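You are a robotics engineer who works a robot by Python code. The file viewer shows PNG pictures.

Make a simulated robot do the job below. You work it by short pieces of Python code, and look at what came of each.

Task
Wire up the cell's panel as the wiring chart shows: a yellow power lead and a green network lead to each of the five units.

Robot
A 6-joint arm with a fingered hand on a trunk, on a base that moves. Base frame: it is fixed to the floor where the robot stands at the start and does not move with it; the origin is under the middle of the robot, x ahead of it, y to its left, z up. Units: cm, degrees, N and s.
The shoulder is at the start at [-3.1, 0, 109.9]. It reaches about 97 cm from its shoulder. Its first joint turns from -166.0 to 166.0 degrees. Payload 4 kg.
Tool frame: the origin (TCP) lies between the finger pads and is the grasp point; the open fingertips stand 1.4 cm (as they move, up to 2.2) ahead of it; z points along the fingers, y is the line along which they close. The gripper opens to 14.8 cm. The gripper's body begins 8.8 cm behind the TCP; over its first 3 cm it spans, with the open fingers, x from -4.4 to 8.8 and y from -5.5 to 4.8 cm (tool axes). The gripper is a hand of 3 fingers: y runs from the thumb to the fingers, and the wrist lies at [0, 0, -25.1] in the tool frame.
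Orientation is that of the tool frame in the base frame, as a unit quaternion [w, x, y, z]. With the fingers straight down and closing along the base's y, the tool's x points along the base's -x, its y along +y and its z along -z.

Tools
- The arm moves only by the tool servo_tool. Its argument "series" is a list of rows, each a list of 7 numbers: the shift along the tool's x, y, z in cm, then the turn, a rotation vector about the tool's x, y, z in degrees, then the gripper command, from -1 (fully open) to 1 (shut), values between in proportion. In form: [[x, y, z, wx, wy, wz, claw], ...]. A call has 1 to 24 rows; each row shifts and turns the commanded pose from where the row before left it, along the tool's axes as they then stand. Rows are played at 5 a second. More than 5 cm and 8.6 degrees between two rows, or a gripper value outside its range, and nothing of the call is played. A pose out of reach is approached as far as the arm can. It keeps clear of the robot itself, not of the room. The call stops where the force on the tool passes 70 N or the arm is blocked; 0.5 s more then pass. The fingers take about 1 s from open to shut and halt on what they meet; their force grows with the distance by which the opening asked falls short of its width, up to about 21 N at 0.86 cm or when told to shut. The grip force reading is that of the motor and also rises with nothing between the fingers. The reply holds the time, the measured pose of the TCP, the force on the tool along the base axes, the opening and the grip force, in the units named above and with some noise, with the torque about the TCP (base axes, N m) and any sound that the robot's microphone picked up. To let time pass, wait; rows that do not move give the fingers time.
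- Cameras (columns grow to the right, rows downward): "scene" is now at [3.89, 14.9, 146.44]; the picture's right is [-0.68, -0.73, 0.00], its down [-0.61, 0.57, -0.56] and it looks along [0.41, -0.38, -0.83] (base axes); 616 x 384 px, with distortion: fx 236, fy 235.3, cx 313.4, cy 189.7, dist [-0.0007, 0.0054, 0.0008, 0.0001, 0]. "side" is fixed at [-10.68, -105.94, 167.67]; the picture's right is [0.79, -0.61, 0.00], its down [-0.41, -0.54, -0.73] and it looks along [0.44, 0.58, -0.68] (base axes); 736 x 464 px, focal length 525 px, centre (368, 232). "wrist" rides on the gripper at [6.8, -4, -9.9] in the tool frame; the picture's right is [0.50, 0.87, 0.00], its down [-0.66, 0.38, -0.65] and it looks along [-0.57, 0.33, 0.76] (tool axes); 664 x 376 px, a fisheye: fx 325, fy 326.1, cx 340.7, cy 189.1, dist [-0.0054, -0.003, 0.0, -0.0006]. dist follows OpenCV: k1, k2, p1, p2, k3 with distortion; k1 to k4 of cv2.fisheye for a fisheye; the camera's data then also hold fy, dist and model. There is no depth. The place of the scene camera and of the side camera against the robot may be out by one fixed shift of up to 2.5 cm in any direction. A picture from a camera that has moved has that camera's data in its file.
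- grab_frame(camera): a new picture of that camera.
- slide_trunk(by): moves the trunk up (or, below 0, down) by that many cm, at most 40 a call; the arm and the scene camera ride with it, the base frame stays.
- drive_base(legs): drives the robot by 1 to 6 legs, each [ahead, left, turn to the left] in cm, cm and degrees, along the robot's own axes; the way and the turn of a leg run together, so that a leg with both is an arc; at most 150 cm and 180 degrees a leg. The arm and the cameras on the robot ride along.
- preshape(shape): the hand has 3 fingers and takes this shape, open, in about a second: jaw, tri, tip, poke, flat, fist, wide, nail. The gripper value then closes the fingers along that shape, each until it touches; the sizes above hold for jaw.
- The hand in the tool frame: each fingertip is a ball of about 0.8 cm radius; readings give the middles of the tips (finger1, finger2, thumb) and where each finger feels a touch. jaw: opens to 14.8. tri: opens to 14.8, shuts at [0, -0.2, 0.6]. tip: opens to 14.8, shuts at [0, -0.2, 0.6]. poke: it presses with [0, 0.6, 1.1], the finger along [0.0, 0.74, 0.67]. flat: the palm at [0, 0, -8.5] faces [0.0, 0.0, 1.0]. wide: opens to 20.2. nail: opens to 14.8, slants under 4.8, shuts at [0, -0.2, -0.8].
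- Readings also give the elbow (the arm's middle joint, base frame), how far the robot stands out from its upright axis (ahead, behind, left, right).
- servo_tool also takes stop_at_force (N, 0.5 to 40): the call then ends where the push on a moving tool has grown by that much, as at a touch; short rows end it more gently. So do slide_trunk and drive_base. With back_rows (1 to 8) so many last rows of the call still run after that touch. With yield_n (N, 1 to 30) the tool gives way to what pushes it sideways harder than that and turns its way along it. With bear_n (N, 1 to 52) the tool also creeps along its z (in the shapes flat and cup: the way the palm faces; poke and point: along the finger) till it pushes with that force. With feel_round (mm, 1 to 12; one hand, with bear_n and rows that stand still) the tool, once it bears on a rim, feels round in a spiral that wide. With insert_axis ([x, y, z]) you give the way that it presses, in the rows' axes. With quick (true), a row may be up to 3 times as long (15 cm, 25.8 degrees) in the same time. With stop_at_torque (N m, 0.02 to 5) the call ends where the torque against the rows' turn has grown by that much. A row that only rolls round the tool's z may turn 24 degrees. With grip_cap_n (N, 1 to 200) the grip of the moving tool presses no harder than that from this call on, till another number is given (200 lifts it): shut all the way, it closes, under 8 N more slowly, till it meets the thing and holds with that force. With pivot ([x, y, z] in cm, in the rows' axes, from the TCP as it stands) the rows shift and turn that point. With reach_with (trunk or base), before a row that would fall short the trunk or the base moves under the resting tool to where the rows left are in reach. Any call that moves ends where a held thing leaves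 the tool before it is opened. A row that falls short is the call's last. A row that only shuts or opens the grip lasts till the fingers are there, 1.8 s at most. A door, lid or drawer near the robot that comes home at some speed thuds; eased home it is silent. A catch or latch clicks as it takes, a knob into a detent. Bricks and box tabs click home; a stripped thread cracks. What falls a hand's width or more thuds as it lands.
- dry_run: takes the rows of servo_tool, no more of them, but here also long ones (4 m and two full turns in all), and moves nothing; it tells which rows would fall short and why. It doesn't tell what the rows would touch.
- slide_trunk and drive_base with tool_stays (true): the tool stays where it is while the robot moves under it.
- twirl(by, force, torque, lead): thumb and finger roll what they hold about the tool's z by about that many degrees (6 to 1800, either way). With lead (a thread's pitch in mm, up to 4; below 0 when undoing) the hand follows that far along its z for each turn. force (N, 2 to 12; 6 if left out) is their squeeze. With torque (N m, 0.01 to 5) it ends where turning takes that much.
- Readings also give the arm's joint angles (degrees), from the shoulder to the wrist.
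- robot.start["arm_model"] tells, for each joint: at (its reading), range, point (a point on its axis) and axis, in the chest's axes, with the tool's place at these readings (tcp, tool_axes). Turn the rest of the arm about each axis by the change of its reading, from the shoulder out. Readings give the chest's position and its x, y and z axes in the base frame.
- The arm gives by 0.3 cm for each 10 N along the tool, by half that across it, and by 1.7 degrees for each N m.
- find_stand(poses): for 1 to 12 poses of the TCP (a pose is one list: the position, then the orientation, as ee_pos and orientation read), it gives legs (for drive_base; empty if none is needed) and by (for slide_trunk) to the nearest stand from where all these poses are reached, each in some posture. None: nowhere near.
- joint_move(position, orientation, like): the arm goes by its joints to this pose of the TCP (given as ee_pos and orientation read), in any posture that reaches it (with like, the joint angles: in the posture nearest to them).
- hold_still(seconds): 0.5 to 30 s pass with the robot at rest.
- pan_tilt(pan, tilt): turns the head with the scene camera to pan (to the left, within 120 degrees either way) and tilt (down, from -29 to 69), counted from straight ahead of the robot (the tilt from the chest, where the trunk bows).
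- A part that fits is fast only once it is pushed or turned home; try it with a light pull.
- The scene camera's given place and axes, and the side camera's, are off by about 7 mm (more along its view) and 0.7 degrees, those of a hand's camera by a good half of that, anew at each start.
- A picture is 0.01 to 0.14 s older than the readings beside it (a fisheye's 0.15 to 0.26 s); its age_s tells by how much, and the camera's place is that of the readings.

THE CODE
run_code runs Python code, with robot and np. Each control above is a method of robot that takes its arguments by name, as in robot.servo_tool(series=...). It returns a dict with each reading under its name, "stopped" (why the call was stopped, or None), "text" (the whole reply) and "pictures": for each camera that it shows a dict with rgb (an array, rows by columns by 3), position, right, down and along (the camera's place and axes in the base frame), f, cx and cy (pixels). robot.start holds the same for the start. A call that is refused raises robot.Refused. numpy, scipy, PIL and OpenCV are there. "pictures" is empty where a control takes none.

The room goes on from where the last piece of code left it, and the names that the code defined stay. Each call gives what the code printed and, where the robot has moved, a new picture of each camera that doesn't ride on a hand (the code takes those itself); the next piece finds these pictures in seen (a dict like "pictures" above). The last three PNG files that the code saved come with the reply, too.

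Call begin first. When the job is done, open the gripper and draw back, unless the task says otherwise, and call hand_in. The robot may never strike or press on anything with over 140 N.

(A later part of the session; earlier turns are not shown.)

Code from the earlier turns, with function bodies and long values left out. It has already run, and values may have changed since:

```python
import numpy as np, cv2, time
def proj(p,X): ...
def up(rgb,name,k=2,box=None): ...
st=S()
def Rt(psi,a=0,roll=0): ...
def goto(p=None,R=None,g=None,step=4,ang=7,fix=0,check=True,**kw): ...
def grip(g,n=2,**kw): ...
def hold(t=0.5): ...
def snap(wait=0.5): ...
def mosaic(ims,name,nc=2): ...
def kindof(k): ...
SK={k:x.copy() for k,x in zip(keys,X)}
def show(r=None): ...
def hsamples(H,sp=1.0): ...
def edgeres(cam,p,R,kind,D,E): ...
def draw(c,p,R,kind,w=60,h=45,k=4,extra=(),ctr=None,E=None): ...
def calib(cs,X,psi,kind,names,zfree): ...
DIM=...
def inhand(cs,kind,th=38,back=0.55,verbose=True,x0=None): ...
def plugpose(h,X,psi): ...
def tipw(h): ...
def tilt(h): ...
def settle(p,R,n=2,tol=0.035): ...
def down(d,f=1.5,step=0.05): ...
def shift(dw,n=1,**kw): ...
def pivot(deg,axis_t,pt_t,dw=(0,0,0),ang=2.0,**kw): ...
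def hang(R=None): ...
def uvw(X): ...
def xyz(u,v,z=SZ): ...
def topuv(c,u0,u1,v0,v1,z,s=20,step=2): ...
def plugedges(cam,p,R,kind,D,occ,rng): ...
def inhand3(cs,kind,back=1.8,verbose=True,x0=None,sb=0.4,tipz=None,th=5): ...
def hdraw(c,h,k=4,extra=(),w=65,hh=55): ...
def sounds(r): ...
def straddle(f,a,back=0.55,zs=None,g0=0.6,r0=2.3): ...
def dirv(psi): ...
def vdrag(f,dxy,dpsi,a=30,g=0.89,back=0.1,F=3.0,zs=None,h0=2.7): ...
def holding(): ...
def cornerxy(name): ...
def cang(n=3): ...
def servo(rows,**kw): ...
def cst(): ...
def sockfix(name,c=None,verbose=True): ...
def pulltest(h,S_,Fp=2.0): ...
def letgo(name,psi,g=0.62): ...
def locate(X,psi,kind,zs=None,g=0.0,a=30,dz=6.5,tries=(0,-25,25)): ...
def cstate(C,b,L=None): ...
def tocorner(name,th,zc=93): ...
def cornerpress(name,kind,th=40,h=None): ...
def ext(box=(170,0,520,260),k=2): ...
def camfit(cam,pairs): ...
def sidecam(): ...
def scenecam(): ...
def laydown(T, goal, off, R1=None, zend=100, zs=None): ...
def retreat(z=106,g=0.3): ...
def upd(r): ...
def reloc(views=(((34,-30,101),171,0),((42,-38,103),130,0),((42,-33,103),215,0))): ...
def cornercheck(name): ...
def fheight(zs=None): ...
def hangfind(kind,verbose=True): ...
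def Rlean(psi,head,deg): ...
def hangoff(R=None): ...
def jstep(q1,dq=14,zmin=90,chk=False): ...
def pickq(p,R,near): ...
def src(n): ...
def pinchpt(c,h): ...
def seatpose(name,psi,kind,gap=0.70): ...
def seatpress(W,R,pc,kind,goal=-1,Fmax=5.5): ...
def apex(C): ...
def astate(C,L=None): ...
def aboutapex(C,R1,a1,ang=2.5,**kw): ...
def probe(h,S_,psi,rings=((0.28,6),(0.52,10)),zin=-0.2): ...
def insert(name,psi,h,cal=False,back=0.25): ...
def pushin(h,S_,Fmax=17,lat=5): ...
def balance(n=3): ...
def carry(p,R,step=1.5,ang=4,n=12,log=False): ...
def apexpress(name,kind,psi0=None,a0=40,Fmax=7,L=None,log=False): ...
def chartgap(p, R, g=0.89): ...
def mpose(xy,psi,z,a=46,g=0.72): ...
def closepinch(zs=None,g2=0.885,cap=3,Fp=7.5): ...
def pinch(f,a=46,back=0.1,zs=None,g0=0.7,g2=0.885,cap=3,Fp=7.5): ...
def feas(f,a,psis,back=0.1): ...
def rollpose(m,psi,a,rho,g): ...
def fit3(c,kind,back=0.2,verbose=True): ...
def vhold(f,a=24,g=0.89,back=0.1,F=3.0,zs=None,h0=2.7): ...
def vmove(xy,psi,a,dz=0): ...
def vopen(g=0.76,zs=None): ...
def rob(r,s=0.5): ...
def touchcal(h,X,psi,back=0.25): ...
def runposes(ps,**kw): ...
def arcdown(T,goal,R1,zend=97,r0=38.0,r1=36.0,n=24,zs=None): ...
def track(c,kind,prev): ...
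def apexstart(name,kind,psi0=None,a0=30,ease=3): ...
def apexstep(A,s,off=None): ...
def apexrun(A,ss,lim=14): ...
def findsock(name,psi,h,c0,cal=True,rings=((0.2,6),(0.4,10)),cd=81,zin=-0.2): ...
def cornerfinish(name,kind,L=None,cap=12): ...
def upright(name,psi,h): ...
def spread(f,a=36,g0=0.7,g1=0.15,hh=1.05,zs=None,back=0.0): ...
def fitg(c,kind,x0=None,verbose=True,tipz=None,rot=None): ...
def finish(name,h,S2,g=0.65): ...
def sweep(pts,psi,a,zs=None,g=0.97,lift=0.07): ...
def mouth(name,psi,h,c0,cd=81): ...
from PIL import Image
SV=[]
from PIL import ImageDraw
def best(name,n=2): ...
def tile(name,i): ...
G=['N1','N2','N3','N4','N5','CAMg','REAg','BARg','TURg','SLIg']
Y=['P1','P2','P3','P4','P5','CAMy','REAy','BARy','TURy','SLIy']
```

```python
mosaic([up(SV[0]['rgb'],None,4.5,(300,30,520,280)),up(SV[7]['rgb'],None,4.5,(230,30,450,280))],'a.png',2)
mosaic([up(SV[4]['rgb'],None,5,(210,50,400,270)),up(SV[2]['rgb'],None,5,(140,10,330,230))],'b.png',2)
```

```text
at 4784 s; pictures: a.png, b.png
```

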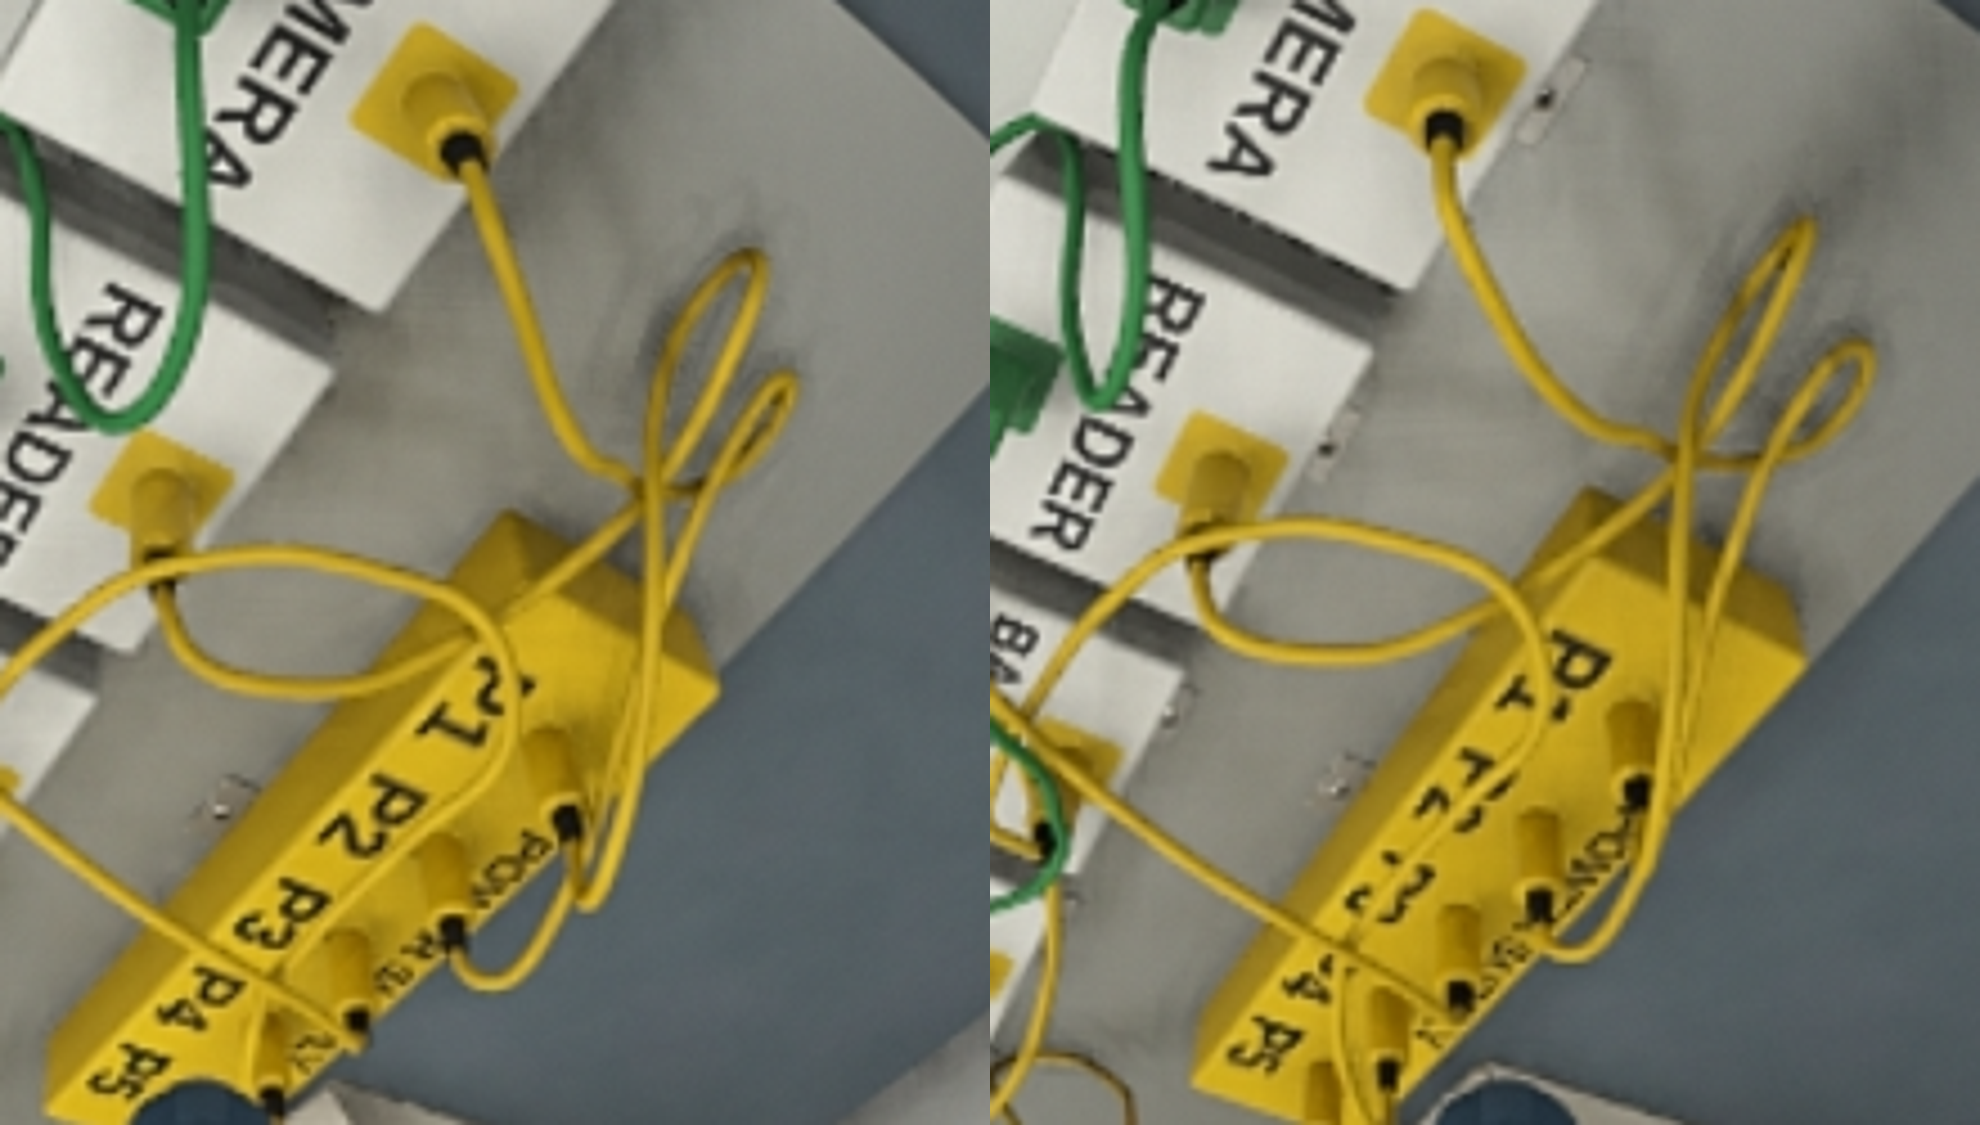

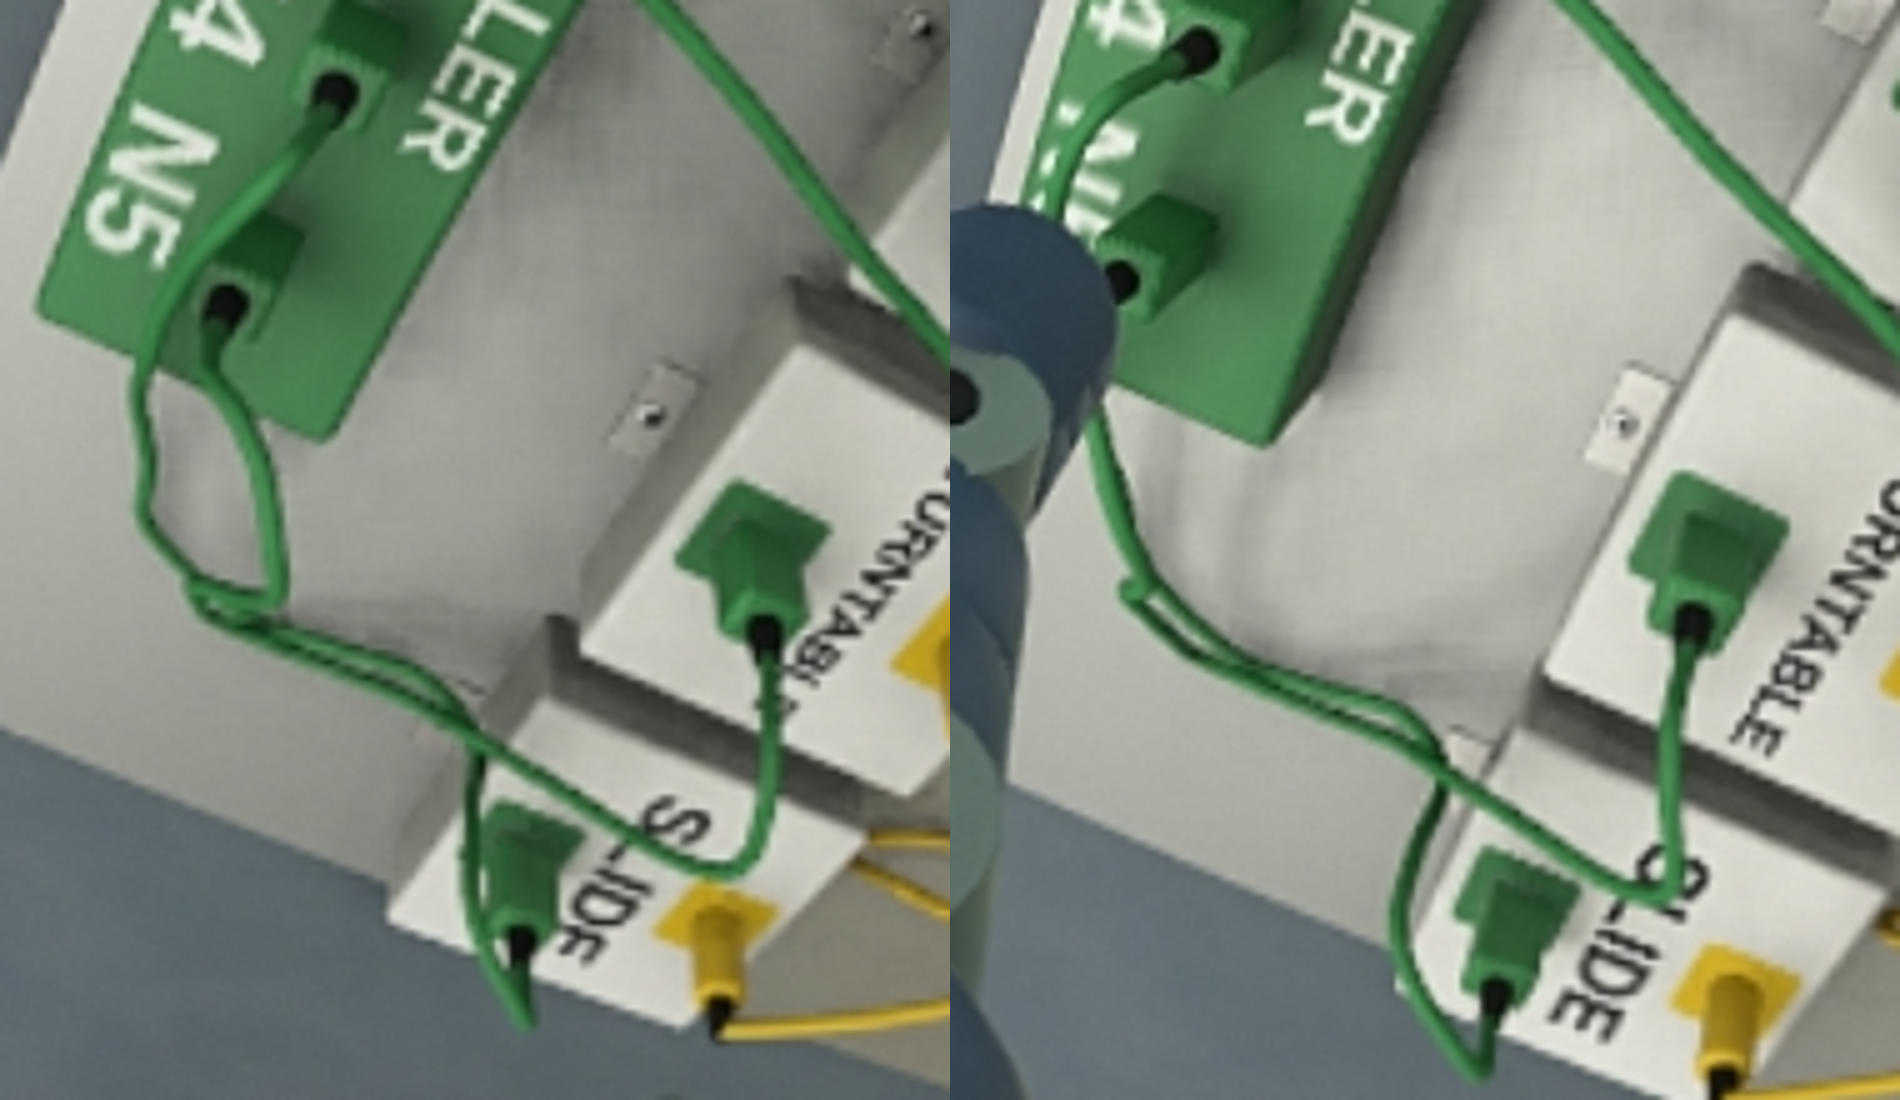

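```python
goto((46,-14,110),Rt(171,0),step=2,stop_at_force=4)
goto((38,10,114),Rt(171,0),step=2,stop_at_force=4); hold(3); show(); print(st.q.round())
s1=robot.grab_frame(camera='side')['pictures']['side']['rgb']; s0=robot.start['pictures']['side']['rgb']
mosaic([Image.fromarray(x).resize((1030,650),Image.LANCZOS) for x in (s0,s1)],'a.png',2)
Image.fromarray(((s0.astype(float)+s1)/2).astype(np.uint8)).resize((1472,928),Image.LANCZOS).save('b.png')
```

```text
p [ 38.05  10.09 114.06] F [-0.1, 0.09, -0.09] w 14.8 gf 0.1 tips [[7.27, 4.11, 0.59], [-7.1, 4.06, 0.62], [0.0, -8.15, 0.6]] {} 
[-15.  -0.   0. 100.  -2.  72.  24.]
at 4804 s; pictures: scene, side, b.png
```

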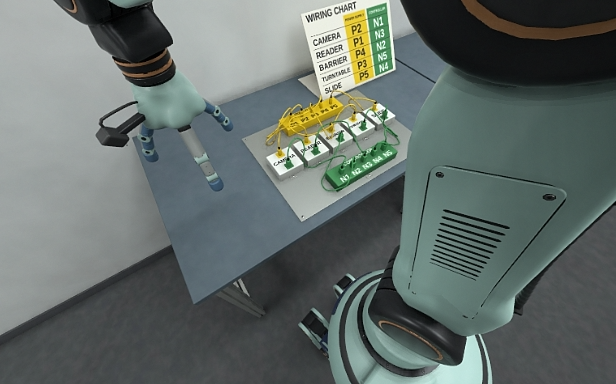

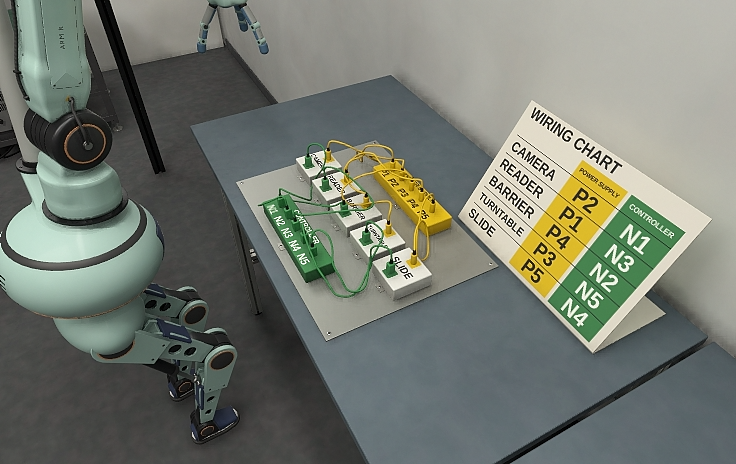

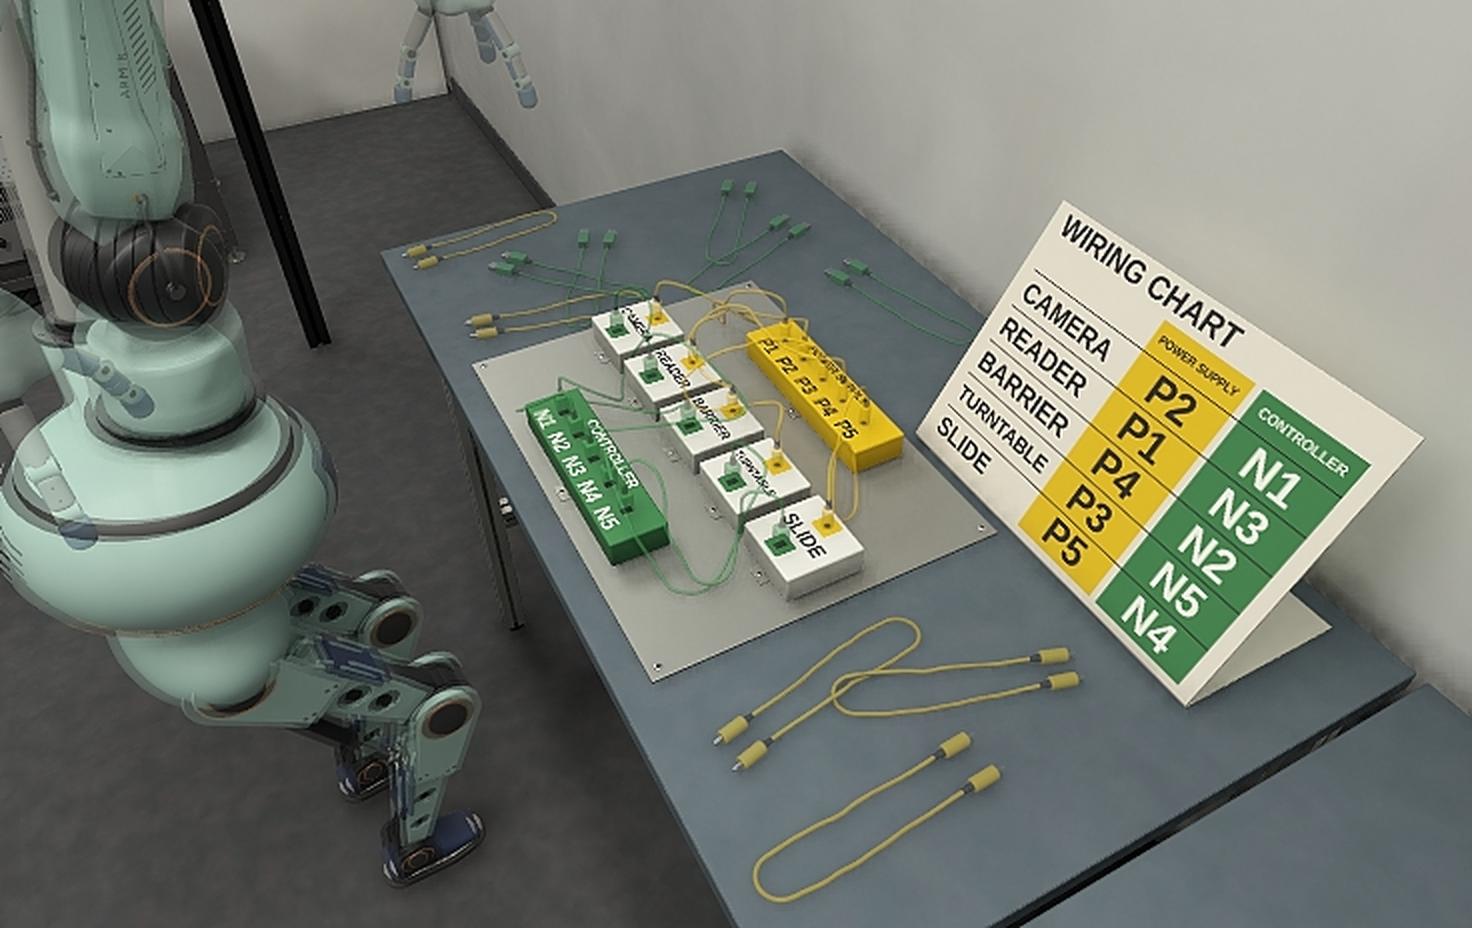

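Request:
hand_in()

```text
Handed in.
```

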